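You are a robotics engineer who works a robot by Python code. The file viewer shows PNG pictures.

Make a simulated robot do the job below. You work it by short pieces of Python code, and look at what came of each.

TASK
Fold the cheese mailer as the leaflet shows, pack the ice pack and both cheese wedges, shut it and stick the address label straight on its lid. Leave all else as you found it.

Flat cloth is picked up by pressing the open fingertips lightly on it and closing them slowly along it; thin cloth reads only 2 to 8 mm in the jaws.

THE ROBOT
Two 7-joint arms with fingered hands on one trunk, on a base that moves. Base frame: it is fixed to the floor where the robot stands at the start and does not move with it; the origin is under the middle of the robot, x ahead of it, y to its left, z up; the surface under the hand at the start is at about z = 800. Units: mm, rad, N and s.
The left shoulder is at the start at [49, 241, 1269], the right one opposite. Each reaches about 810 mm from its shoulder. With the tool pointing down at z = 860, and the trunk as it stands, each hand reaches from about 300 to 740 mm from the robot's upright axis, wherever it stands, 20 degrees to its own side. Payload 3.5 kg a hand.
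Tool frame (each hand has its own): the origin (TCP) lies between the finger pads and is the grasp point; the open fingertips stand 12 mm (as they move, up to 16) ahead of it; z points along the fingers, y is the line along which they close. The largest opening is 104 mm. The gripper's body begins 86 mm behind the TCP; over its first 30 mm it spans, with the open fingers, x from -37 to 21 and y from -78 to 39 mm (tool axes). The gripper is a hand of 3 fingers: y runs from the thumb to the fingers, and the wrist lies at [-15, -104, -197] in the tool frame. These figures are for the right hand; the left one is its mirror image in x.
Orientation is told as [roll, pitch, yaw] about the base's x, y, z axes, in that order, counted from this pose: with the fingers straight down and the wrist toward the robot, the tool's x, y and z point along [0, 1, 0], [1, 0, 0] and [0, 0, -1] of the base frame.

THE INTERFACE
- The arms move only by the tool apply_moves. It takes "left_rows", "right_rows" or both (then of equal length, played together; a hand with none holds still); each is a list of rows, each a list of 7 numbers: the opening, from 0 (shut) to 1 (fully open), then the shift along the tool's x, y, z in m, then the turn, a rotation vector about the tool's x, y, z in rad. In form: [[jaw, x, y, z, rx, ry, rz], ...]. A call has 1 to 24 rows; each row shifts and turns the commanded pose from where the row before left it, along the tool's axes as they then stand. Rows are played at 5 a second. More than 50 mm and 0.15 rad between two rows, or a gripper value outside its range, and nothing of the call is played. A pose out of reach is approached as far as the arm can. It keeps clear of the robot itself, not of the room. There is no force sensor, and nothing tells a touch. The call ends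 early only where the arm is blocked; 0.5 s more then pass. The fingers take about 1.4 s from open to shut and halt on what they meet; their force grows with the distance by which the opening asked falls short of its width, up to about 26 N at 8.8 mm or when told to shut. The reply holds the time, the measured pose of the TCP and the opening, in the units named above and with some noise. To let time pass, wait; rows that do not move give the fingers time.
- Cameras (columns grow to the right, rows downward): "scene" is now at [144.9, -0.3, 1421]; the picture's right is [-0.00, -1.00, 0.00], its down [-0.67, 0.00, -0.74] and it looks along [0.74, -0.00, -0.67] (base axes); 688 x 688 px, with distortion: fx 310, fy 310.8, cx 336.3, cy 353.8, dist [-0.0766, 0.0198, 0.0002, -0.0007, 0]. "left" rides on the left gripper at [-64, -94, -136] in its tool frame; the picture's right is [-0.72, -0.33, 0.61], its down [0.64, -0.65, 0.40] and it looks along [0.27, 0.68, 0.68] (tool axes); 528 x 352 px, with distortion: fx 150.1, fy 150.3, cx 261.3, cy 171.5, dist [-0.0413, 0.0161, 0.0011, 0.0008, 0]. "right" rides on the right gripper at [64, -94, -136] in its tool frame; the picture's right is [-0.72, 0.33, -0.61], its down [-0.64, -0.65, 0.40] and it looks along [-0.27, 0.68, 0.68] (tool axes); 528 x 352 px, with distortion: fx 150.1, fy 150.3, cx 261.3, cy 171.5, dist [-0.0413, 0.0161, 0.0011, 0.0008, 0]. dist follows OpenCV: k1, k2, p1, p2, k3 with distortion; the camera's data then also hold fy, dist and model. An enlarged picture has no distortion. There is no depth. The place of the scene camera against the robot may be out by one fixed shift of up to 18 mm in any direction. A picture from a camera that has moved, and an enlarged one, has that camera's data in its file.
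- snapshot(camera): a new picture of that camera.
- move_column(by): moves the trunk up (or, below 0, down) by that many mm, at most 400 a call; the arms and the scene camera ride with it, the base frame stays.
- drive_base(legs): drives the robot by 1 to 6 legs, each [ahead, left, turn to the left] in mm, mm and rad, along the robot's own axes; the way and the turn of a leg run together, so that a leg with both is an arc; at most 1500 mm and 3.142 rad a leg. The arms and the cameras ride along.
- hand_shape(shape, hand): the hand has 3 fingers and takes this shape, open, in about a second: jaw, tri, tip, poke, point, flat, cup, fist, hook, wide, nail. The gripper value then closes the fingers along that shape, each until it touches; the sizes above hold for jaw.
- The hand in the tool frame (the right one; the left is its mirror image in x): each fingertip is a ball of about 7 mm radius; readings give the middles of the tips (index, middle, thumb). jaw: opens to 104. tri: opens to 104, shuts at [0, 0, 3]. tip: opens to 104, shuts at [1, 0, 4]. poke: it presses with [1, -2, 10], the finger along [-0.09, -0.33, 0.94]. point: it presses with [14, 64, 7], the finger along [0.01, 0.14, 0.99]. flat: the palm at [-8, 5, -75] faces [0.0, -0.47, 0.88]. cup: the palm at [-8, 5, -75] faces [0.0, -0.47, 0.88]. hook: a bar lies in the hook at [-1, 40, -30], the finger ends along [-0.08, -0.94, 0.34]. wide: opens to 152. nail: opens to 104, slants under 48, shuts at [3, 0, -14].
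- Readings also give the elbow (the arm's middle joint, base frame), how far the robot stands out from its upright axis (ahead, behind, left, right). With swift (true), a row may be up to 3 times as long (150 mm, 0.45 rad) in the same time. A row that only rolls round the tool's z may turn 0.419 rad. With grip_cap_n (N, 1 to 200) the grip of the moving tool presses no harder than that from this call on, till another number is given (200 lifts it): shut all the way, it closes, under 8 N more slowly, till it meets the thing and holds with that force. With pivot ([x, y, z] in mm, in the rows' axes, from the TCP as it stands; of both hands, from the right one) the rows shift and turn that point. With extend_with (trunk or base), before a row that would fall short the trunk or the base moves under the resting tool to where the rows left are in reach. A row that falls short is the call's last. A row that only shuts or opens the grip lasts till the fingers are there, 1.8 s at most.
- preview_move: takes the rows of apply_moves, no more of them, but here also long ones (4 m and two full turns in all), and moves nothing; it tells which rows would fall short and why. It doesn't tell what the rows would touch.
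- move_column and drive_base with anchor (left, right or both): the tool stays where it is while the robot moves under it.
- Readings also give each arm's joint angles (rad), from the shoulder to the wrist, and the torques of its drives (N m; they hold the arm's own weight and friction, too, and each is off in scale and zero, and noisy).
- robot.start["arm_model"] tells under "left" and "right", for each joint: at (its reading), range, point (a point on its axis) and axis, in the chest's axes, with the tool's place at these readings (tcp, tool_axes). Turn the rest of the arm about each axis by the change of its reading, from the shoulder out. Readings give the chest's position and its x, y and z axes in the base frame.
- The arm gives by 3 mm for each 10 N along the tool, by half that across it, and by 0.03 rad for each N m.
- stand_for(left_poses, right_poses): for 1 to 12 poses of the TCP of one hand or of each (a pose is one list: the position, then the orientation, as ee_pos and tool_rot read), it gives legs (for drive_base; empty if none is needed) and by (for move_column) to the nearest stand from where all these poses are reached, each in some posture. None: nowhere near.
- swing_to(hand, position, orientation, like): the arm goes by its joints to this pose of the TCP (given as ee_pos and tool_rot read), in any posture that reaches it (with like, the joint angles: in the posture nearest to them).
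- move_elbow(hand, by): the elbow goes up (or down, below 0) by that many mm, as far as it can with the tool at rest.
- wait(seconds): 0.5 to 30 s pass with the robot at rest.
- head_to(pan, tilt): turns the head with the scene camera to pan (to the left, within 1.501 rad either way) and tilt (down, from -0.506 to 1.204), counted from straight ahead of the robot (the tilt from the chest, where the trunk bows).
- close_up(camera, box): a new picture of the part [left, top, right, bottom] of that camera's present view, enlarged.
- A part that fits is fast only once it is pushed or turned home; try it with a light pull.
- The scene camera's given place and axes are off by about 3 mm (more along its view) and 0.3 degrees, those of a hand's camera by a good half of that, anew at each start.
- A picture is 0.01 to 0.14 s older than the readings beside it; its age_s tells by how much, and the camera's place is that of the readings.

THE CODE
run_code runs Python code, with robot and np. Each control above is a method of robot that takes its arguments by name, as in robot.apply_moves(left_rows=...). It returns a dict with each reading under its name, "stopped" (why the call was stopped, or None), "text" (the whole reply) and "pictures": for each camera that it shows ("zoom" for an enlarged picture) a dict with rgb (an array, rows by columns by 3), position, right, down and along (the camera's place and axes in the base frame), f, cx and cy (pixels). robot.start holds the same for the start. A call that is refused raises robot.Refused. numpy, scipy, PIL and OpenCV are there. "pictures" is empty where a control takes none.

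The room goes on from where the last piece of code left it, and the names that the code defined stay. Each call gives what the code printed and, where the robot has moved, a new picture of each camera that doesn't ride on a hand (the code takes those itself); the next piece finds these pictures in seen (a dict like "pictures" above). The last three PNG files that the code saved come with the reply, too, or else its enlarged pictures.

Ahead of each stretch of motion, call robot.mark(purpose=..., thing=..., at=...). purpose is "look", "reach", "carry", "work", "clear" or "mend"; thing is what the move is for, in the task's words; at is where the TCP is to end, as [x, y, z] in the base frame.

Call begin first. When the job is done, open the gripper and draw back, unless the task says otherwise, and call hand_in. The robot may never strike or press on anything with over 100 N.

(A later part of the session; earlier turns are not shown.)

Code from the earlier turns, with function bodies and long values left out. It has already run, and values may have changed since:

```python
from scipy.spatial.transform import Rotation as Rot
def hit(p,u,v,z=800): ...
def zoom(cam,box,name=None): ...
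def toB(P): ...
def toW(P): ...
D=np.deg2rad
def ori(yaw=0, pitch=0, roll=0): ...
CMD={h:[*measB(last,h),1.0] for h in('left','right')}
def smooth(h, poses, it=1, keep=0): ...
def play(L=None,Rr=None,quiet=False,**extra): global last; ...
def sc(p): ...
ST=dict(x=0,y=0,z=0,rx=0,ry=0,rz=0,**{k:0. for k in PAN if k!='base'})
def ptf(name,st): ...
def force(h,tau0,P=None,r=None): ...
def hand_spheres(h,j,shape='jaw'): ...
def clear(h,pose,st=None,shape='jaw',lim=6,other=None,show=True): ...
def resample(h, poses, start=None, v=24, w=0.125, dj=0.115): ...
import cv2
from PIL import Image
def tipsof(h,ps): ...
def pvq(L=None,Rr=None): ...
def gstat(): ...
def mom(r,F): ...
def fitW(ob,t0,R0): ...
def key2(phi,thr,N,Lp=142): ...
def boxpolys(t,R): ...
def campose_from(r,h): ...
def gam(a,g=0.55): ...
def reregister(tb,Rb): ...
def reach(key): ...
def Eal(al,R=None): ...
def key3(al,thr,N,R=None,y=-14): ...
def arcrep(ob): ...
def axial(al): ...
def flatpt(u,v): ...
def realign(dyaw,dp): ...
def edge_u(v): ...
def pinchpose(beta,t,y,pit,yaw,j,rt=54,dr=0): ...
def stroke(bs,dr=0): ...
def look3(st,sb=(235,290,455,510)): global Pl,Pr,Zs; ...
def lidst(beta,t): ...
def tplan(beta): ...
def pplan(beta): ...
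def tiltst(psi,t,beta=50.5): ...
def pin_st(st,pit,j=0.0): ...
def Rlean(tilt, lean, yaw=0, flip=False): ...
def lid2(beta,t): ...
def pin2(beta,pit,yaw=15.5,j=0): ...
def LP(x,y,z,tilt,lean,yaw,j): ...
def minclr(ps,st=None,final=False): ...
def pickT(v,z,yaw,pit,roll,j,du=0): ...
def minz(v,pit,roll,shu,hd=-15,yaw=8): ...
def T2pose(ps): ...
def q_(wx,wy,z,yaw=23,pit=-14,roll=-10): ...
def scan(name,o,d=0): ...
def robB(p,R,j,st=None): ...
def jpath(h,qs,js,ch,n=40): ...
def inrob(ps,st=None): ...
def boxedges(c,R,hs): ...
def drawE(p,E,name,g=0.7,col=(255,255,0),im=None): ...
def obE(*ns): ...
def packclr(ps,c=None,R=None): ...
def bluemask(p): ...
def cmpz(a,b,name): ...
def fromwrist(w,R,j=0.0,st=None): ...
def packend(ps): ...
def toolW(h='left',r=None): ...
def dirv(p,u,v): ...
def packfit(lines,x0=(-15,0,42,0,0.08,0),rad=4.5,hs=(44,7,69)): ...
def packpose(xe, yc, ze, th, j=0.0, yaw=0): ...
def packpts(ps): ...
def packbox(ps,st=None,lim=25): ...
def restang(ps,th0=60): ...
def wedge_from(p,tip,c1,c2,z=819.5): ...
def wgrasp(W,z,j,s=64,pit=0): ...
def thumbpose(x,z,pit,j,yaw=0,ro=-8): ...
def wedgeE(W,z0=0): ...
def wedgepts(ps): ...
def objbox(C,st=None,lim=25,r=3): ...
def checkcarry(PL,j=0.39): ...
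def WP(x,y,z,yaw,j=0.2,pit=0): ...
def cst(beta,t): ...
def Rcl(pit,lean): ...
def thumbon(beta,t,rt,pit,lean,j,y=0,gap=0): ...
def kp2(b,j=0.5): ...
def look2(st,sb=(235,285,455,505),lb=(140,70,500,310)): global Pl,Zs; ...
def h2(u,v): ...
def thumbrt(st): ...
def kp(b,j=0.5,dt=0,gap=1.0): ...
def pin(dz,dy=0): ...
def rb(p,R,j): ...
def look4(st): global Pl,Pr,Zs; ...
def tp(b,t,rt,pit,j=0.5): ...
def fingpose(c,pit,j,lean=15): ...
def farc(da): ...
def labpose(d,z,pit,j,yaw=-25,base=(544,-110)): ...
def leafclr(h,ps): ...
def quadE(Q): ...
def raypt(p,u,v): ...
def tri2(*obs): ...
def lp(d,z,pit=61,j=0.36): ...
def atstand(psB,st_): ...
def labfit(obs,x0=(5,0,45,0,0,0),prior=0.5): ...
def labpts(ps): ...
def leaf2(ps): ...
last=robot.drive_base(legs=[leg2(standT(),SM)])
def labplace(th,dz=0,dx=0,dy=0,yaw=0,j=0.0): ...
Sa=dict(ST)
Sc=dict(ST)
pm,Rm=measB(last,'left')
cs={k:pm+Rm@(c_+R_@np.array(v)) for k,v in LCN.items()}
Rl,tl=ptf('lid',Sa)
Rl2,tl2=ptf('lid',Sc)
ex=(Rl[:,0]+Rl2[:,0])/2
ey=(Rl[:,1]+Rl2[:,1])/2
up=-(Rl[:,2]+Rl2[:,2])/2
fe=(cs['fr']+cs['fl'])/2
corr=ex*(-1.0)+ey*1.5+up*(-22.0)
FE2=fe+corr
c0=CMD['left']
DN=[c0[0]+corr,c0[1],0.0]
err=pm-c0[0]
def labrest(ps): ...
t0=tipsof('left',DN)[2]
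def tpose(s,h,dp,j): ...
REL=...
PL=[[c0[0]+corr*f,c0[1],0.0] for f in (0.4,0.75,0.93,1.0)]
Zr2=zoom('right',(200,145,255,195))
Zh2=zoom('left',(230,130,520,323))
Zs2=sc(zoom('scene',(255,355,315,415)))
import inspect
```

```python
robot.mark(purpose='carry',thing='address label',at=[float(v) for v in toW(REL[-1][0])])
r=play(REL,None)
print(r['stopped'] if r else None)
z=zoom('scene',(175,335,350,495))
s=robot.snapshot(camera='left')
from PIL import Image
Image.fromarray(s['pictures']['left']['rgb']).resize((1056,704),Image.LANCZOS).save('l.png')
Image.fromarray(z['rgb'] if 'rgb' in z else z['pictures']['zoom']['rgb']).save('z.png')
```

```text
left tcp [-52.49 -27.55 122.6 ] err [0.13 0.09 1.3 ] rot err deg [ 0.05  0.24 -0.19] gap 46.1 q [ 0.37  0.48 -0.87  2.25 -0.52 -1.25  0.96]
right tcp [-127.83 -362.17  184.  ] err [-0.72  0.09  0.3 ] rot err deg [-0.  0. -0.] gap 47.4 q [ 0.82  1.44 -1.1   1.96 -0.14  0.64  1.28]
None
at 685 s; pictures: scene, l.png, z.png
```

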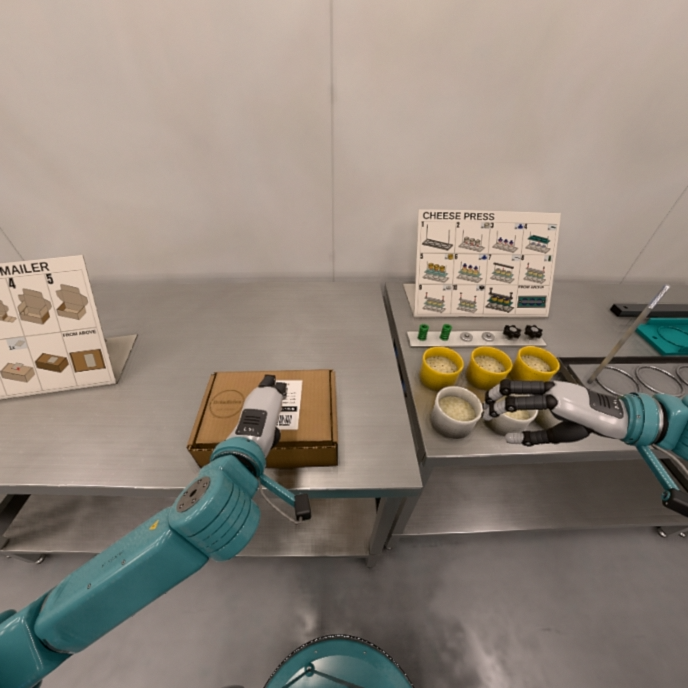

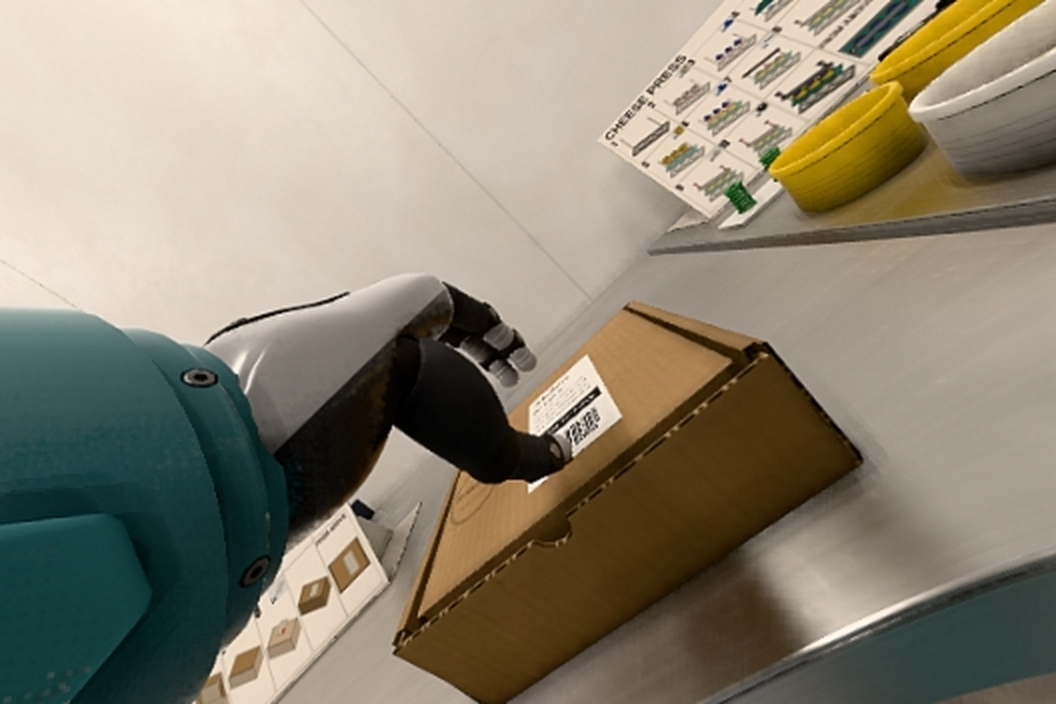

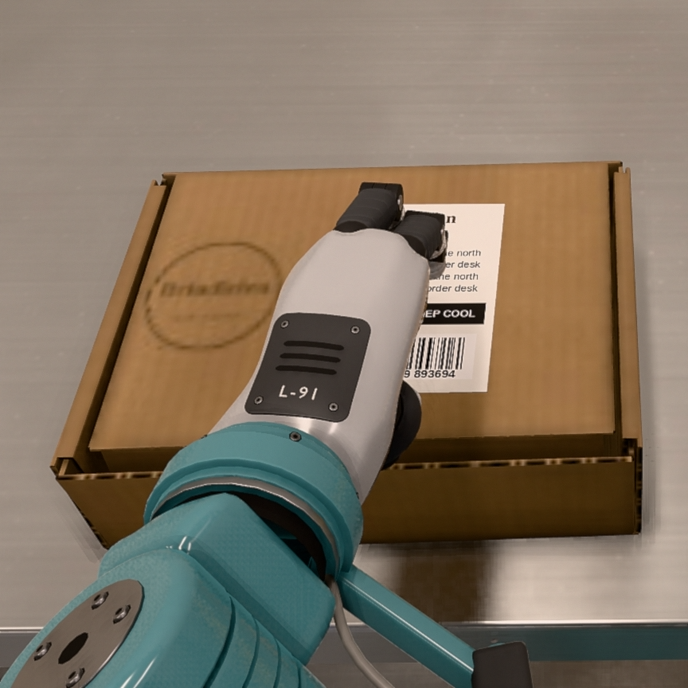

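```python
import cv2
z=zoom('scene',(175,335,350,495))
pz=z if 'rgb' in z else z['pictures']['zoom']
lidc=np.float32([[172,174],[609,163],[614,432],[89,449]])
W=np.array([toB(hit(pz,u,v,toW(np.array([0,0,zz]))[2])) for (u,v),zz in zip(lidc,[87,87,81,81])])
print(np.round(W,1))
lab=np.float32([[504.5,204],[488,392],[408,204.5],[410,392]])
Wl=np.array([toB(hit(pz,u,v,toW(np.array([0,0,zz]))[2])) for (u,v),zz in zip(lab,[86.5,82.5,86.5,82.5])])
print(np.round(Wl,1))
ang=lambda a,b: np.degrees(np.arctan2(*(b-a)[[1,0]]))
print('lid right',ang(W[2],W[1]),'lid left',ang(W[3],W[0]),'far',ang(W[1],W[0])-90,'near',ang(W[2],W[3])-90)
print('label right',ang(Wl[1],Wl[0]),'far',ang(Wl[0],Wl[2])-90,'near',ang(Wl[1],Wl[3])-90, np.linalg.norm(Wl[0]-Wl[1]))
zl=robot.close_up(camera='left',box=[245,160,335,260])
Image.fromarray(zl['pictures']['zoom']['rgb']).save('zl.png')
z2=zoom('scene',(265,370,315,440))
Image.fromarray((z2 if 'rgb' in z2 else z2['pictures']['zoom'])['rgb']).save('z2.png')
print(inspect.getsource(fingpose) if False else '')
print(ex,ey,up)
```

```text
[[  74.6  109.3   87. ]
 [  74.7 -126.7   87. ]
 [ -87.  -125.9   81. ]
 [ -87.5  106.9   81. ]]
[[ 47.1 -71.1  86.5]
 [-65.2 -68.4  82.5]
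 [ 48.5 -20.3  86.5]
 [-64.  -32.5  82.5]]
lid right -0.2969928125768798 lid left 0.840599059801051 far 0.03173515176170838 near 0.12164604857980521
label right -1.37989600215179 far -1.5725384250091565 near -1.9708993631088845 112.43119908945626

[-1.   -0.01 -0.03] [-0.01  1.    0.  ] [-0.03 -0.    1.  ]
at 685 s; pictures: zl.png, z2.png
```

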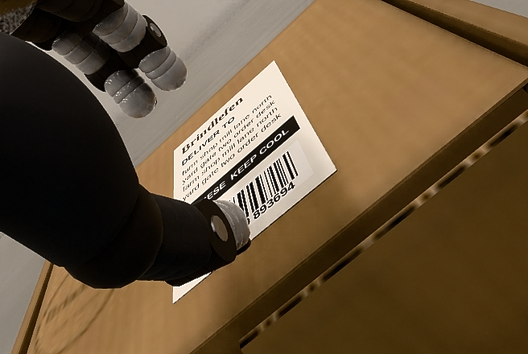

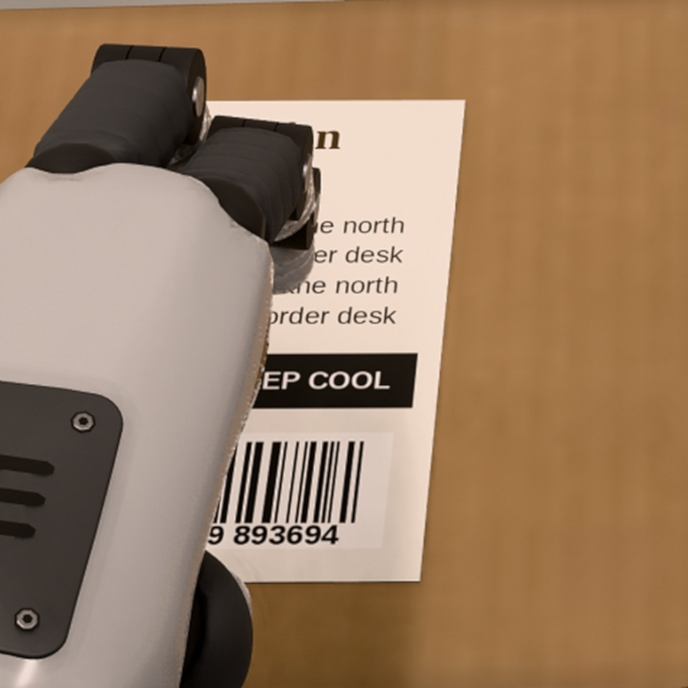

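```python
z2=zoom('scene',(0,320,120,400))
print(np.round(CMD['left'][1],3))
print([np.round(t,1) for t in tipsof('left')] if False else '')
import types
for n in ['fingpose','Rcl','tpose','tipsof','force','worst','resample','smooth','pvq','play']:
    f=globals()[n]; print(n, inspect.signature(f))
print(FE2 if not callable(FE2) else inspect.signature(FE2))
```

```text
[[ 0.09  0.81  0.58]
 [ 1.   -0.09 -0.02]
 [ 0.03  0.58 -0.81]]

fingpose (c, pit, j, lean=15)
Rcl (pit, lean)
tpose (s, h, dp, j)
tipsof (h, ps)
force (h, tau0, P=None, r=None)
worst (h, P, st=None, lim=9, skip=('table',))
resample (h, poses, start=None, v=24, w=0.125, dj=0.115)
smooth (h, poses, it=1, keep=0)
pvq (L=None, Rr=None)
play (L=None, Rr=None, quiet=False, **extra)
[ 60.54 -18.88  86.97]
at 685 s; pictures: 2096_zoom.png
```

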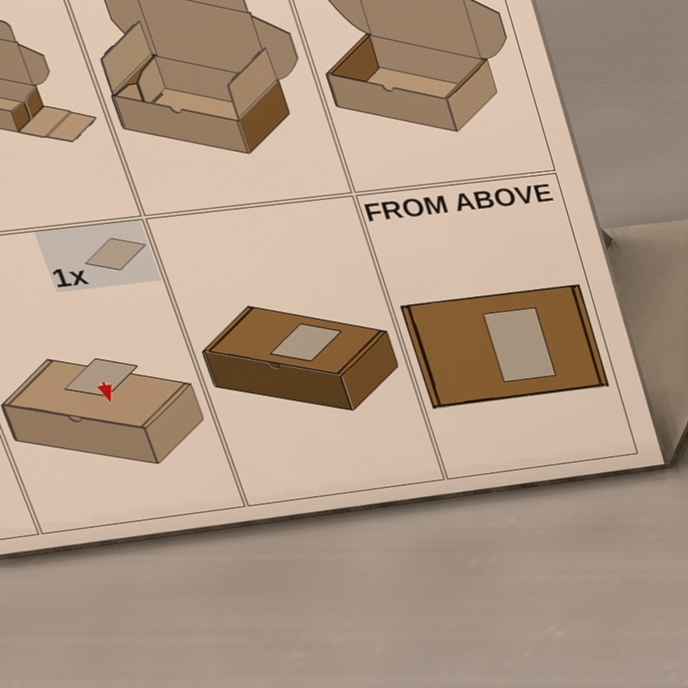

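```python
print(np.round(Rcl(20,15),2)); print(np.round(Rcl(70,15),2)); print(np.round(Rcl(70,0),2))
print(np.round(np.array(tipsof('left',CMD['left'])),1))
print(np.round(np.array(tipsof('left',[CMD['left'][0],CMD['left'][1],0.0])),1))
print(np.round(ori(0,0,0),2), np.round(ori(0,10,0),2), np.round(ori(0,0,10),2))
print(last.keys())
```

```text
[[ 0.09  0.94  0.33]
 [ 0.97  0.   -0.26]
 [-0.24  0.34 -0.91]]
[[ 0.24  0.34  0.91]
 [ 0.97  0.   -0.26]
 [-0.09  0.94 -0.33]]
[[ 0.    0.34  0.94]
 [ 1.    0.    0.  ]
 [ 0.    0.94 -0.34]]
[[-26.5 -36.3 135.9]
 [-24.9 -19.4 136.2]
 [-76.5 -25.  100.9]]
[[-45.4 -34.3 122.3]
 [-43.8 -17.4 122.6]
 [-57.5 -27.  114.5]]
[[ 0.  1.  0.]
 [ 1.  0.  0.]
 [ 0.  0. -1.]] [[ 0.    0.98  0.17]
 [ 1.    0.    0.  ]
 [ 0.    0.17 -0.98]] [[ 0.    1.    0.  ]
 [ 0.98  0.    0.17]
 [ 0.17  0.   -0.98]]
dict_keys(['stopped', 'text', 'time', 'left_ee_pos', 'left_tool_rot', 'left_finger_gap', 'left_shape', 'left_fingertips', 'left_joint angles', 'left_joint torques', 'left_elbow', 'right_ee_pos', 'right_tool_rot', 'right_finger_gap', 'right_shape', 'right_fingertips', 'right_joint angles', 'right_joint torques', 'right_elbow', "left joints allow a turn about the tool's z of", 'trunk travel left (down, up)', 'robot x, y, heading', 'stands out', 'chest position', 'chest axes', 'head pan, tilt', 'pictures'])
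at 685 s; pictures: none, as the robot has not moved
```

```python
from scipy.spatial.transform import Rotation as Rot
Rp=ori(-6,10,0)
print(np.round(Rp,2))
def lidpt(s,y=0.,h=0.):  # s mm from the label's far edge toward the front
    return FE2+ex*s+ey*y+up*h
def presspose(s,y,h,R=Rp,j=0.0):
    c=lidpt(s,y-3,0)
    t=np.array(tipsof('left',[np.zeros(3),R,j]))
    low=(t@up).min()-7
    m=t.mean(0); m=m-up*(m@up)
    return [c-m+up*(h-low)-np.array([0,0,1.0]),R,j]
P0=presspose(58,0,0); print(np.round(P0[0],1), np.round(np.array(tipsof('left',P0)),1))
c=CMD['left']
def slerp(Ra,Rb,t): return Rot.from_rotvec(Rot.from_matrix(Rb@Ra.T).as_rotvec()*t).as_matrix()@Ra
PR=[[np.array([-42,-26.5,124.]),slerp(c[1],Rp,.22),0.34],
    [np.array([-26,-24.5,123.]),slerp(c[1],Rp,.48),0.22],
    [np.array([-10,-22.5,118.]),slerp(c[1],Rp,.74),0.10],
    [presspose(58,0,14)[0]+np.array([-2,0,0]),slerp(c[1],Rp,.94),0.0],
    presspose(58,0,6),presspose(58,0,2),presspose(58,0,-1),presspose(58,0,-3.5),presspose(58,0,-5)]
for p in PR:
    t=np.array(tipsof('left',p)); print(np.round(p[0],1),p[2],np.round((t-FE2)@up-7,1))
print(pvq(PR,None))
tau_free=np.array(last['left_joint torques'])
```

```text
[[ 0.1   0.98  0.17]
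 [ 0.99 -0.1  -0.02]
 [ 0.    0.17 -0.98]]
[ -0.3 -24.   94.7] [[  6.5 -30.8  92.5]
 [  8.3 -13.9  92.2]
 [ -7.7 -23.2  90.7]]
[-42.  -26.5 124. ] 0.34 [41.9 42.  19.1]
[-26.  -24.5 123. ] 0.22 [35.3 35.3 22.4]
[-10.  -22.5 118. ] 0.1 [26.1 25.9 20.4]
[ -2.8 -24.  108.7] 0.0 [14.6 14.3 12.9]
[ -0.6 -24.  100.7] 0.0 [6.3 6.  5. ]
[ -0.4 -24.   96.7] 0.0 [2.3 2.  1. ]
[ -0.3 -24.   93.7] 0.0 [-0.7 -1.  -2. ]
[ -0.2 -24.   91.2] 0.0 [-3.2 -3.5 -4.5]
[ -0.2 -24.   89.7] 0.0 [-4.7 -5.  -6. ]
every row is in reach
at 685 s; pictures: scene
```

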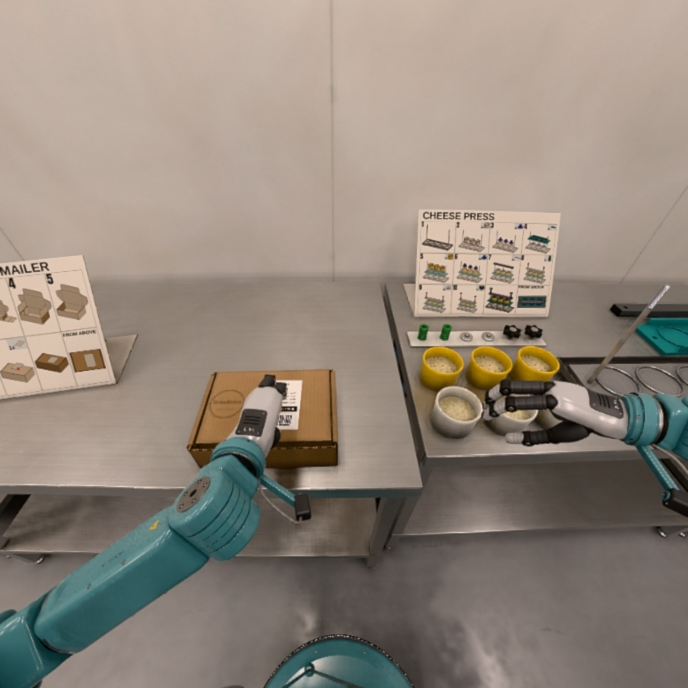

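```python
robot.mark(purpose='work',thing='address label',at=[float(v) for v in toW(PR[-1][0])])
r=play(PR+[PR[-1]],None)
print(r['stopped'])
print(np.round(np.array(last['left_joint torques'])-tau_free,2))
try: print(force('left',tau_free))
except Exception as e: print(e)
z=zoom('scene',(175,335,350,495))
s=robot.snapshot(camera='left')
Image.fromarray(s['pictures']['left']['rgb']).resize((1056,704),Image.LANCZOS).save('l.png')
Image.fromarray((z if 'rgb' in z else z['pictures']['zoom'])['rgb']).save('z.png')
```

```text
left tcp [ -0.27 -25.52  95.9 ] err [-0.09 -1.51  6.2 ] rot err deg [-0.24 -0.12  0.01] gap 0.0 q [ 0.66  0.37 -0.72  1.95  0.11 -1.45  0.74]
right tcp [-127.94 -361.91  183.  ] err [-0.83  0.35 -0.7 ] rot err deg [ 0.07 -0.13 -0.08] gap 47.4 q [ 0.82  1.44 -1.1   1.96 -0.14  0.64  1.28]
None
[-0.82  1.42 -1.07 -4.8   0.32 -0.36 -0.09]
(array([  7.34,  -0.9 , -10.32]), array([-1.79, -0.13,  0.12,  1.17, -0.37,  0.16,  0.06]))
at 688 s; pictures: scene, l.png, z.png
```

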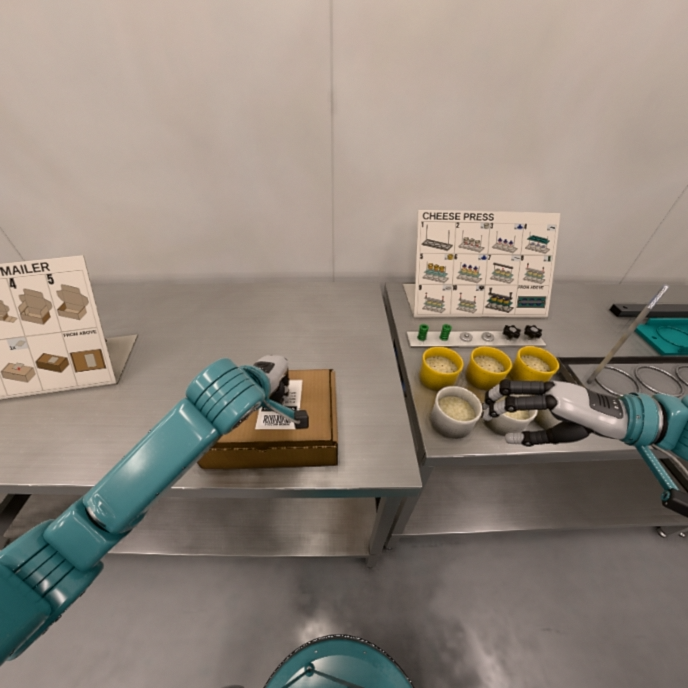

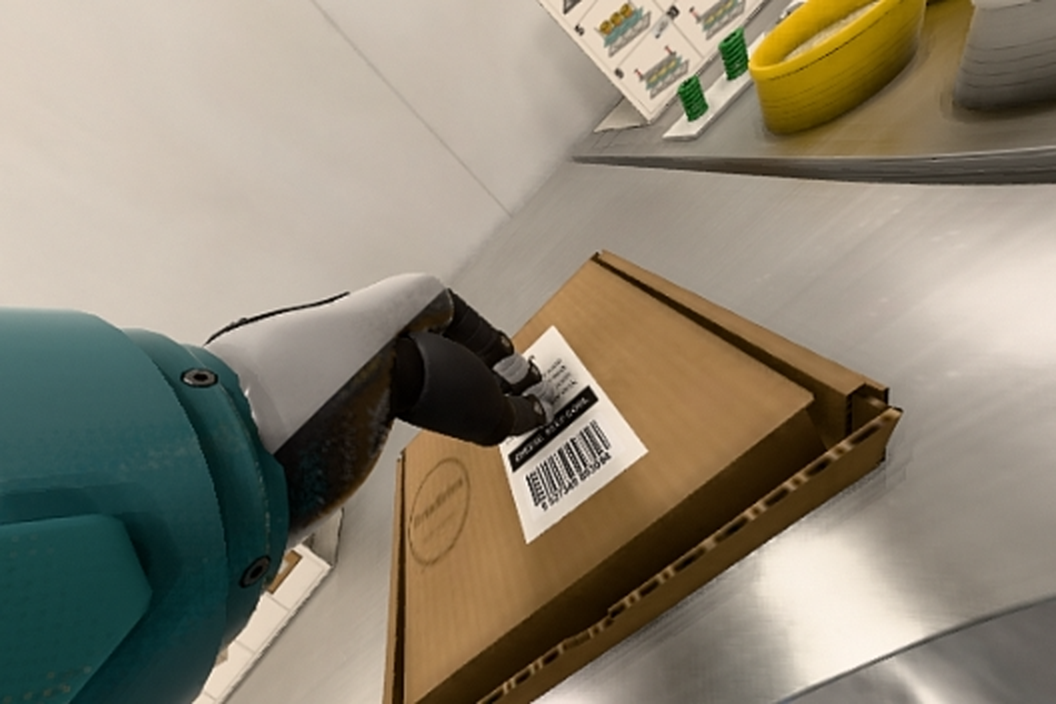

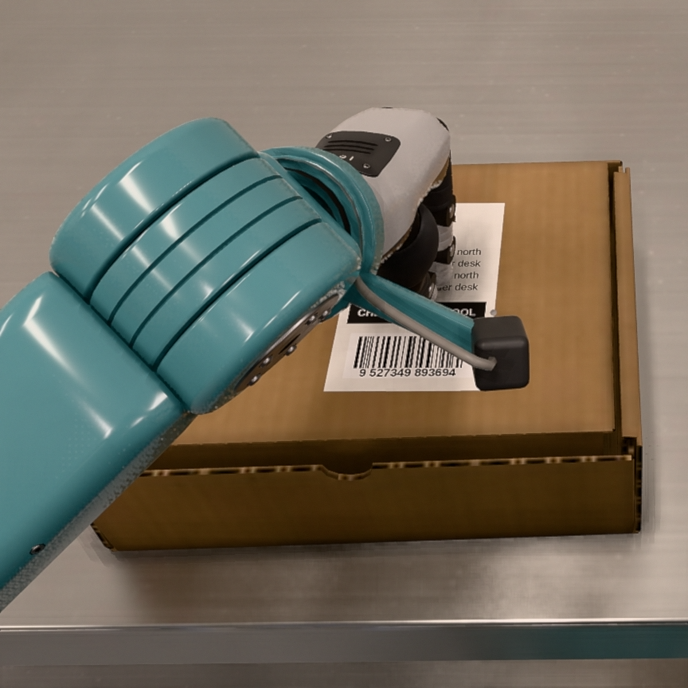

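```python
z0=zoom('scene',(245,365,325,445)); z0=(z0 if 'rgb' in z0 else z0['pictures']['zoom'])
PE=[presspose(57,0,2),presspose(48,0,9),presspose(30,0,9),presspose(21,0,3),presspose(20,0,-2),presspose(20,0,-5),presspose(20,0,-5),
    presspose(21,0,2),presspose(36,0,10),presspose(60,0,11),presspose(84,0,9),presspose(94,0,3),presspose(95,0,-2),presspose(95,0,-5),presspose(95,0,-5)]
print(pvq(PE,None))
robot.mark(purpose='work',thing='address label',at=[float(v) for v in toW(PE[-1][0])])
r=play(PE,None)
print(r['stopped'])
z=zoom('scene',(175,335,350,495))
s=robot.snapshot(camera='left')
Image.fromarray(s['pictures']['left']['rgb']).resize((1056,704),Image.LANCZOS).save('l.png')
Image.fromarray((z if 'rgb' in z else z['pictures']['zoom'])['rgb']).save('z.png')
```

```text
every row is in reach
left tcp [-35.38 -26.03  92.5 ] err [ 1.77 -1.55  4.05] rot err deg [-0.13 -0.13  0.03] gap 0.0 q [ 0.58  0.4  -0.74  2.08  0.06 -1.51  0.78]
right tcp [-127.4  -361.92  183.1 ] err [-0.29  0.34 -0.6 ] rot err deg [ 0.1  -0.05  0.  ] gap 47.4 q [ 0.82  1.44 -1.1   1.96 -0.14  0.64  1.28]
None
at 691 s; pictures: scene, l.png, z.png
```

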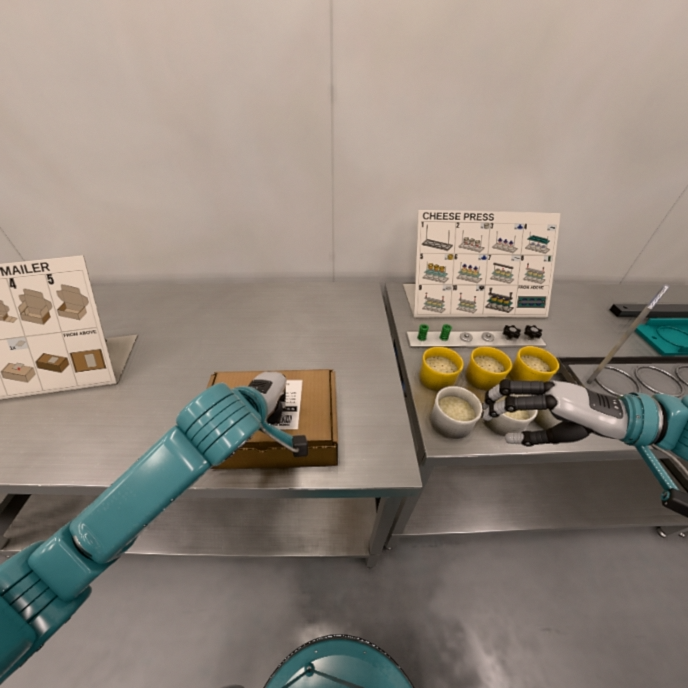

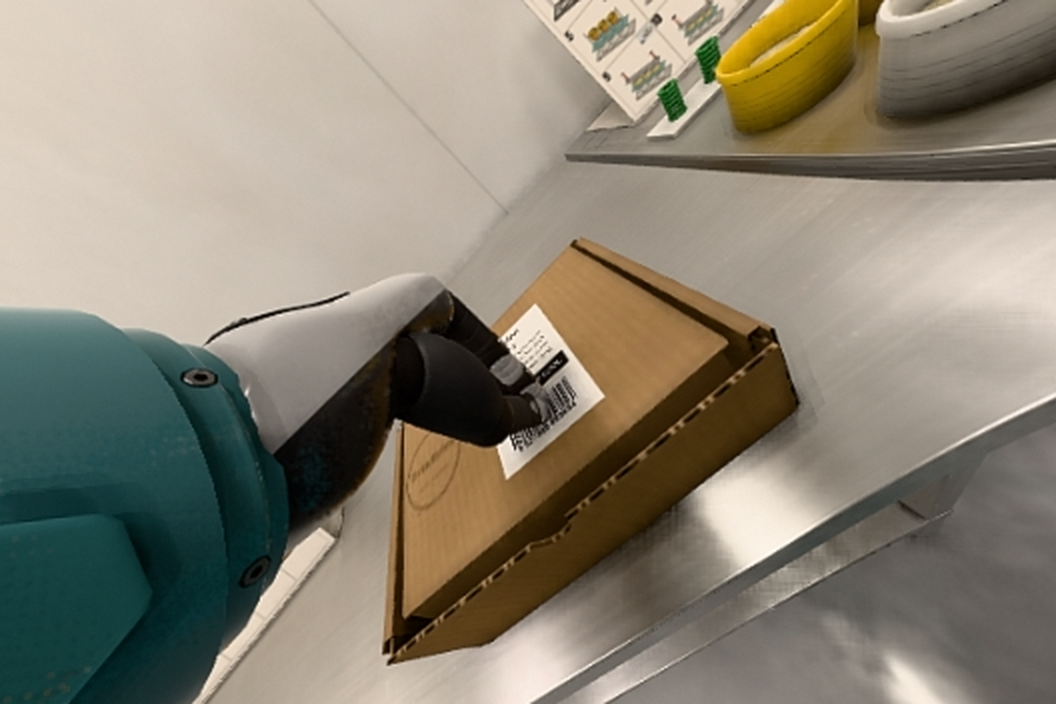

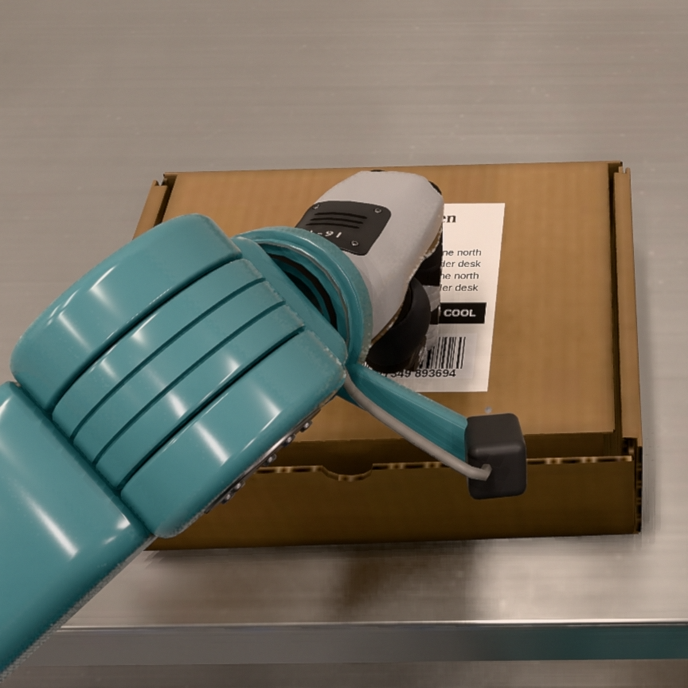

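```python
def zp(box):
    z=zoom('scene',box); return z if 'rgb' in z else z['pictures']['zoom']
za=zp((270,360,345,455))
PS=[presspose(93,0,-3.5),presspose(88,0,-3.5),presspose(83,0,-3.5),presspose(79,0,-3.5)]
robot.mark(purpose='work',thing='address label',at=[float(v) for v in toW(PS[-1][0])])
r=play(PS,None)
zb=zp((270,360,345,455))
Image.fromarray(np.hstack([za['rgb'],zb['rgb']])).save('ab.png')
```

```text
left tcp [-19.97 -25.2   93.1 ] err [ 1.24 -0.93  2.61] rot err deg [-0.2   0.22  0.13] gap 0.0 q [ 0.61  0.39 -0.73  2.03  0.08 -1.49  0.76]
right tcp [-127.44 -362.01  183.  ] err [-0.33  0.25 -0.7 ] rot err deg [ 0.1  -0.05  0.  ] gap 47.4 q [ 0.82  1.44 -1.1   1.96 -0.14  0.64  1.28]
at 692 s; pictures: scene, ab.png
```

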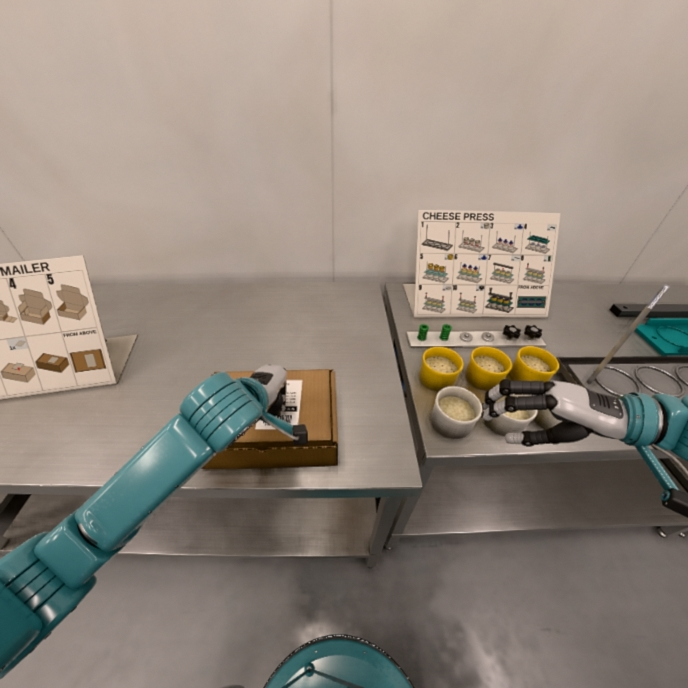

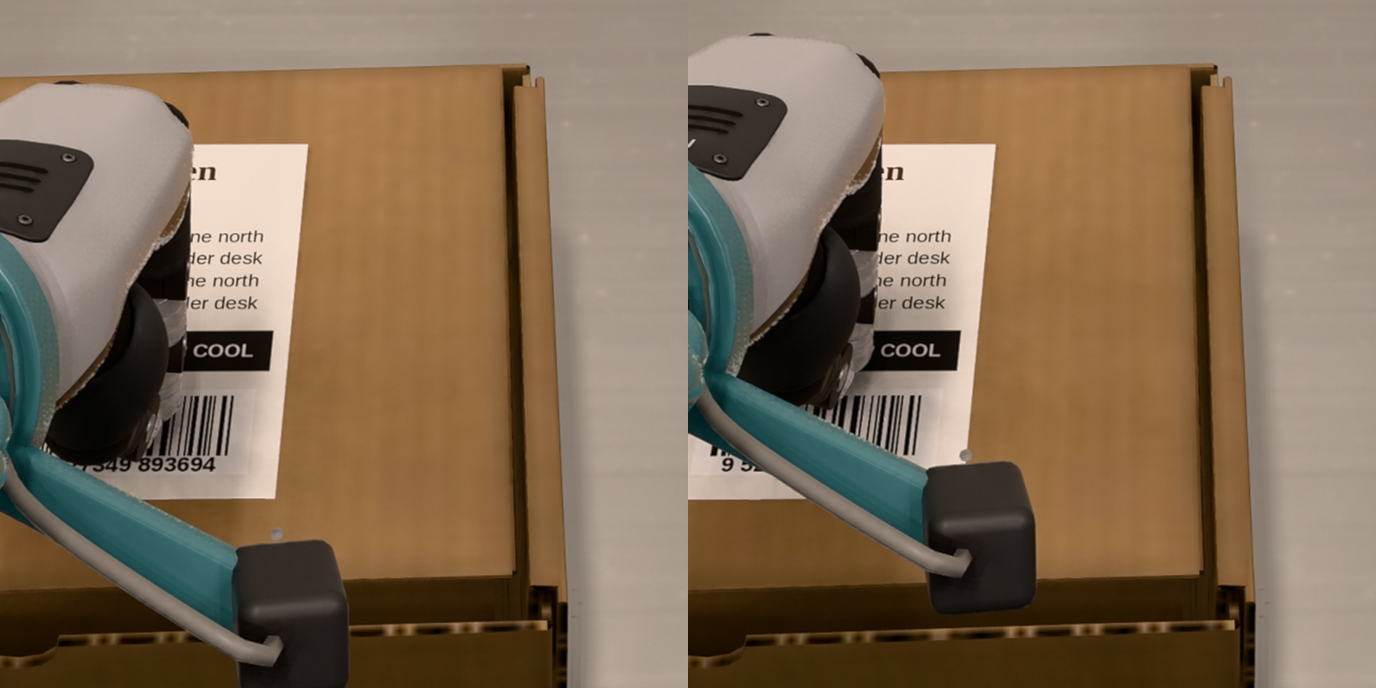

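```python
cl=CMD['left']; cr=CMD['right']
Re=ori(-14,32,0)
Lw=[[cl[0]+np.array([-1,0,14.]),cl[1],0.0],[cl[0]+np.array([-14,10,50.]),slerp(cl[1],Re,.2),0.15],[np.array([-75,45,185.]),slerp(cl[1],Re,.6),0.55],[np.array([-150,170,215.]),Re,1.0]]
Lp=resample('left',Lw)
Lp=smooth('left',Lp,1)
n=len(Lp)
Rend=cr[0]+np.array([-45,-10,35.])
s_=lambda t:3*t*t-2*t**3
Rp_=[[cr[0]+(Rend-cr[0])*s_((i+1)/n),cr[1],cr[2]+(1-cr[2])*(i+1)/n] for i in range(n)]
print(n)
for p in Lp: print(np.round(p[0],1),round(p[2],2),np.round(np.array(tipsof('left',p))[:,2].min(),1))
print(np.round(cr[1],2)); print(np.round(np.array(tipsof('right',cr)),0)); print(np.round(np.array(tipsof('right',Rp_[-1])),0))
print(pvq(Lp,Rp_))
```

```text
12
[-26.4 -20.9 113.1] 0.04 108.5
[-33.9 -13.7 133.5] 0.13 127.4
[-44.   -0.9 149.5] 0.24 141.2
[-55.   15.3 162.7] 0.35 151.7
[-66.4  32.3 174.8] 0.46 160.7
[-77.9  50.3 184.6] 0.57 167.3
[-89.8  69.7 190.9] 0.64 171.1
[-101.9   89.8  195.7] 0.71 173.4
[-113.9  109.8  200.6] 0.78 175.5
[-125.9  129.9  205.4] 0.86 177.4
[-138.   149.9  210.2] 0.93 179.2
[-150.  170.  215.] 1.0 180.9
[[-0.91  0.31  0.27]
 [ 0.41  0.68  0.61]
 [ 0.    0.66 -0.75]]
[[-122. -337.  201.]
 [-107. -344.  201.]
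 [-136. -382.  161.]]
[[-159. -327.  255.]
 [-143. -334.  255.]
 [-190. -412.  177.]]
left hand would fall short: row 7, 8, 9, 10, 11, 12 (row 7: joint 4 at its end (1 is at the shoulder); short by 25.0 mm and 0.035 rad; the last pose is in reach with the trunk moved by 100.0 mm; with extend_with the robot looks for a place from which the rows are in reach)
at 692 s; pictures: scene
```

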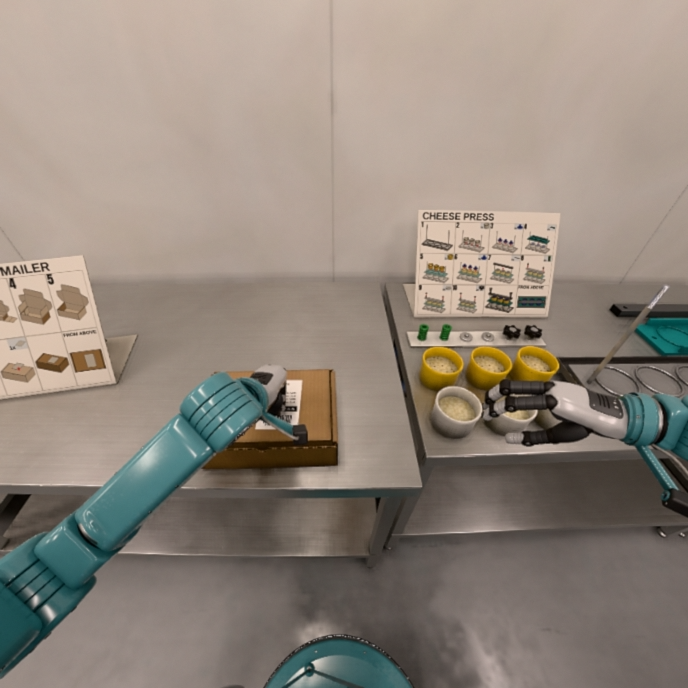

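```python
ps=robot.snapshot(camera='scene')['pictures']['scene']
print('leaflet foot',np.round(toB(hit(ps,116,383,toW(np.zeros(3))[2]))),np.round(toB(hit(ps,136,335,toW(np.zeros(3))[2]))))
for end,yaw,pit in [([-60,215,200],-30,25),([-40,200,200],-20,25),([-30,190,195],-14,25),([-70,210,190],-40,30),([-20,170,200],-10,20)]:
    Re=ori(yaw,pit,0); e=np.array(end,float)
    Lw=[[cl[0]+np.array([-1,0,14.]),cl[1],0.0],[cl[0]+np.array([-3,12,50.]),slerp(cl[1],Re,.2),0.15],[np.array([(cl[0][0]+e[0])/2,55,178.]),slerp(cl[1],Re,.55),0.55],[e,Re,1.0]]
    Lp=smooth('left',resample('left',Lw),1)
    print(end,yaw,pit,len(Lp),pvq(Lp,None))
```

```text
leaflet foot [130. 396.   0.] [314. 427.   0.]
[-60, 215, 200] -30 25 13 every row is in reach
[-40, 200, 200] -20 25 12 every row is in reach
[-30, 190, 195] -14 25 12 every row is in reach
[-70, 210, 190] -40 30 13 every row is in reach
[-20, 170, 200] -10 20 11 every row is in reach
at 692 s; pictures: scene
```

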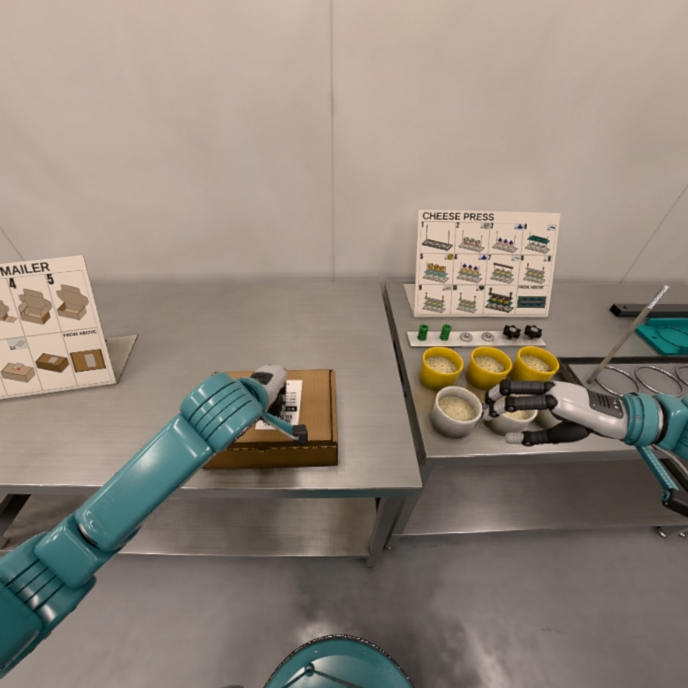

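```python
Re=ori(-30,25,0); e=np.array([-60,215,200.])
Lw=[[cl[0]+np.array([-1,0,14.]),cl[1],0.0],[cl[0]+np.array([-3,12,50.]),slerp(cl[1],Re,.2),0.15],[np.array([(cl[0][0]+e[0])/2,55,178.]),slerp(cl[1],Re,.55),0.55],[e,Re,1.0]]
Lp=smooth('left',resample('left',Lw),1)
Lp=[[cl[0]+np.array([0,0,9.]),cl[1],0.0]]+Lp
n=len(Lp)
Rp_=[[cr[0]+(Rend-cr[0])*s_((i+1)/n),cr[1],cr[2]+(1-cr[2])*(i+1)/n] for i in range(n)]
t=pvq(Lp,Rp_); print(t)
if 'every row' in t:
    robot.mark(purpose='clear',thing='cheese mailer',at=[float(v) for v in toW(Lp[-1][0])])
    r=play(Lp,Rp_); print(r['stopped'])
    za=zp((175,335,350,495))
    s=robot.snapshot(camera='left')
    Image.fromarray(s['pictures']['left']['rgb']).resize((1056,704),Image.LANCZOS).save('l.png')
    s=robot.snapshot(camera='right')
    Image.fromarray(s['pictures']['right']['rgb']).resize((1056,704),Image.LANCZOS).save('r.png')
    Image.fromarray(za['rgb']).save('z.png')
```

```text
every row is in reach
left tcp [-58.89 213.13 200.2 ] err [ 1.11 -1.87  0.2 ] rot err deg [-0.02 -0.03 -0.01] gap 89.3 q [-0.35  1.26  0.43  2.13  1.43 -0.58 -0.14]
right tcp [-173.68 -371.51  218.7 ] err [-1.57  0.74  0.  ] rot err deg [ 0.1  -0.05  0.  ] gap 96.7 q [ 0.79  1.65 -1.09  2.13  0.02  0.66  1.18]
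None
at 696 s; pictures: scene, l.png, r.png, z.png
```

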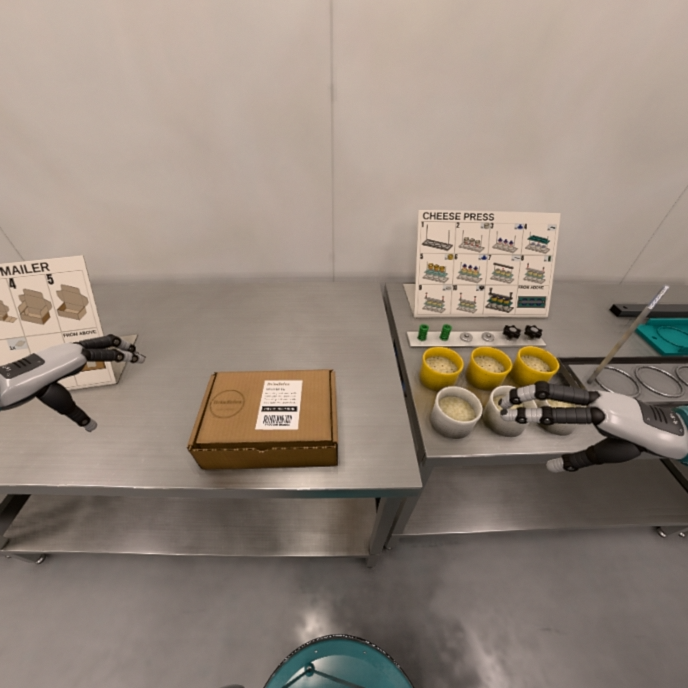

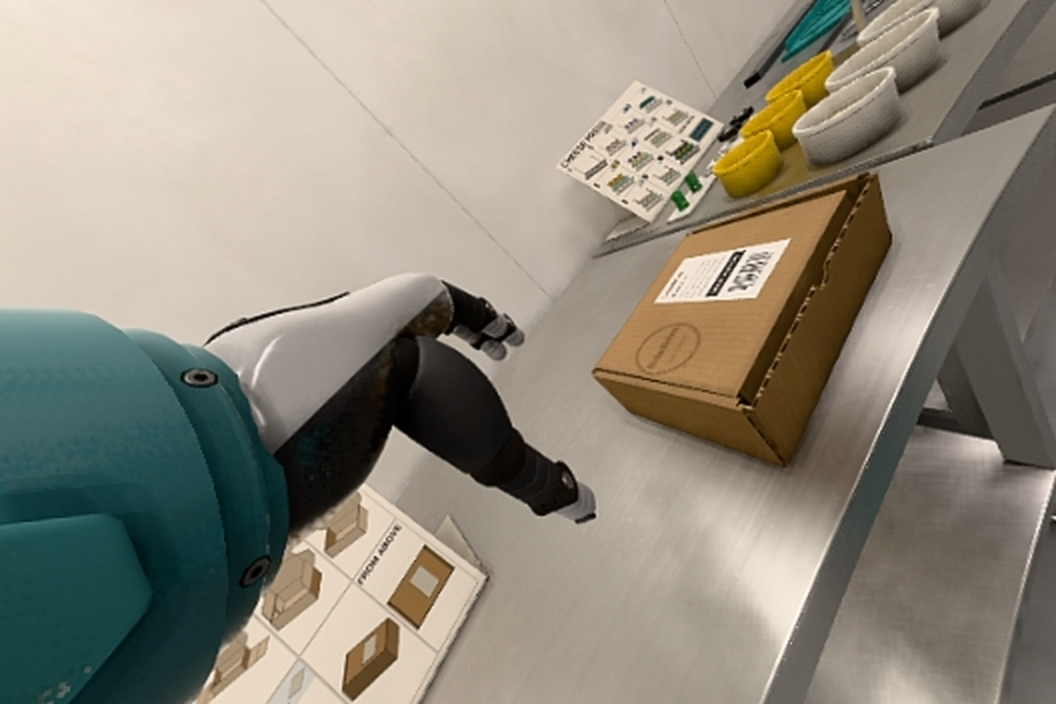

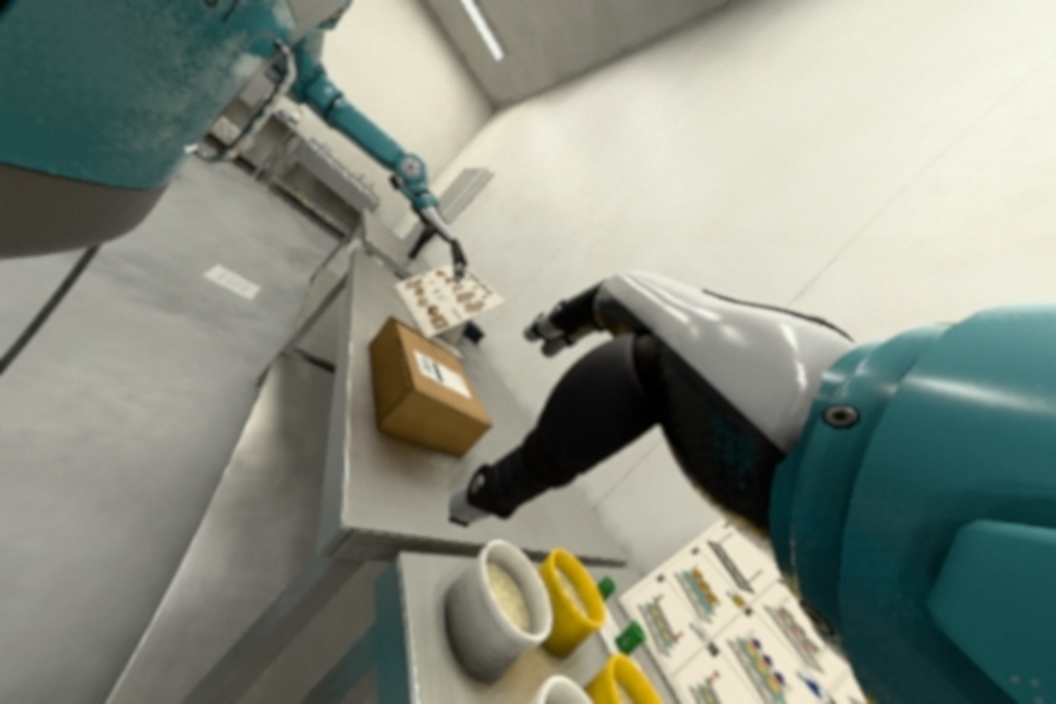

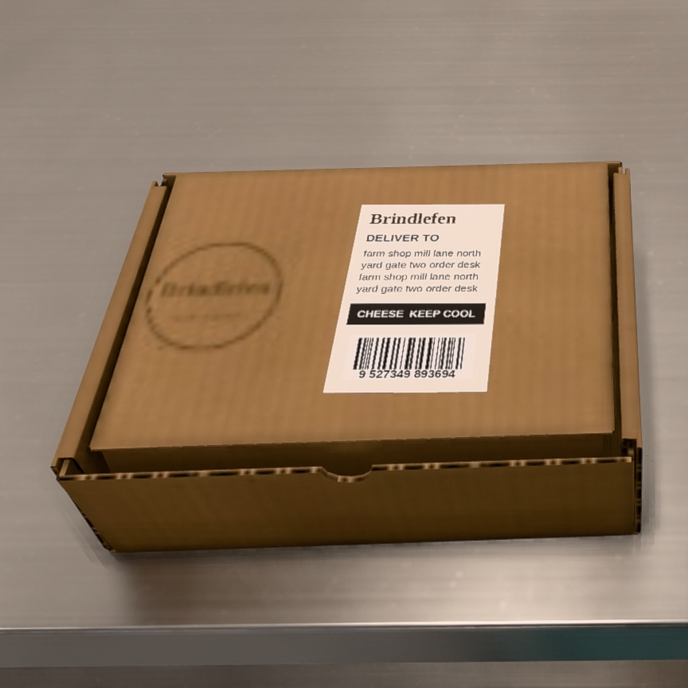

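```python
za=zp((175,335,350,495))
g=cv2.cvtColor(za['rgb'],cv2.COLOR_RGB2GRAY)
m=(za['rgb'][...,2]>170).astype(np.uint8); m[:190]=0; m[410:]=0; m[:,:300]=0; m[:,520:]=0
cs,_=cv2.findContours(m,cv2.RETR_EXTERNAL,cv2.CHAIN_APPROX_NONE); c=max(cs,key=cv2.contourArea)
q=cv2.approxPolyDP(cv2.convexHull(c),6,True)[:,0].astype(np.float32); print(q)
Hh=cv2.getPerspectiveTransform(np.float32([[172,174],[609,163],[614,432],[89,449]]),np.float32([[0,0],[235,0],[235,162],[0,162]]))
Q=cv2.perspectiveTransform(q[None],Hh)[0]; print(np.round(Q,1))
for i in range(len(Q)):
    d=Q[(i+1)%len(Q)]-Q[i]; a=np.degrees(np.arctan2(d[1],d[0])); print(round(float(np.linalg.norm(d)),1), round(float((a+45)%90-45),2))
a=robot.close_up(camera='right',box=[80,115,155,165])['pictures']['zoom']['rgb']; Image.fromarray(a).save('a.png')
b=robot.close_up(camera='left',box=[285,75,460,240])['pictures']['zoom']['rgb']; Image.fromarray(b).save('b.png')
c_=robot.close_up(camera='right',box=[165,140,270,240])['pictures']['zoom']['rgb']; Image.fromarray(c_).save('c.png')
```

```text
[[504. 204.]
 [486. 390.]
 [324. 391.]
 [362. 205.]]
[[179.2  26.8]
 [175.8 138.2]
 [100.7 136.1]
 [104.6  25. ]]
111.4 1.76
75.2 1.63
111.2 2.01
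74.7 1.42
at 699 s; pictures: a.png, b.png, c.png
```

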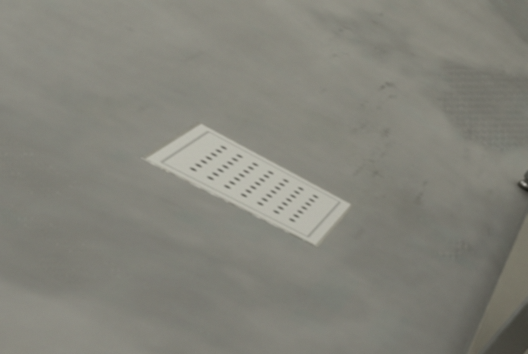

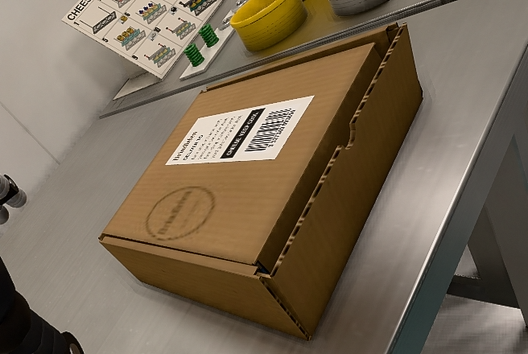

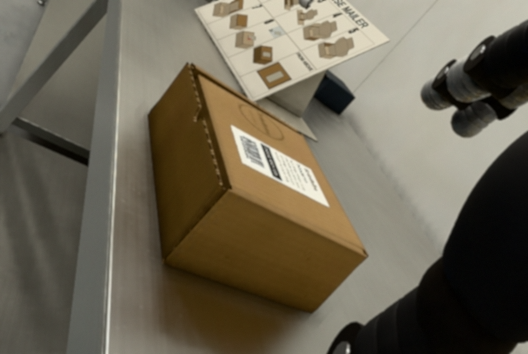

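Request:
hand_in()

```text
Handed in.
```

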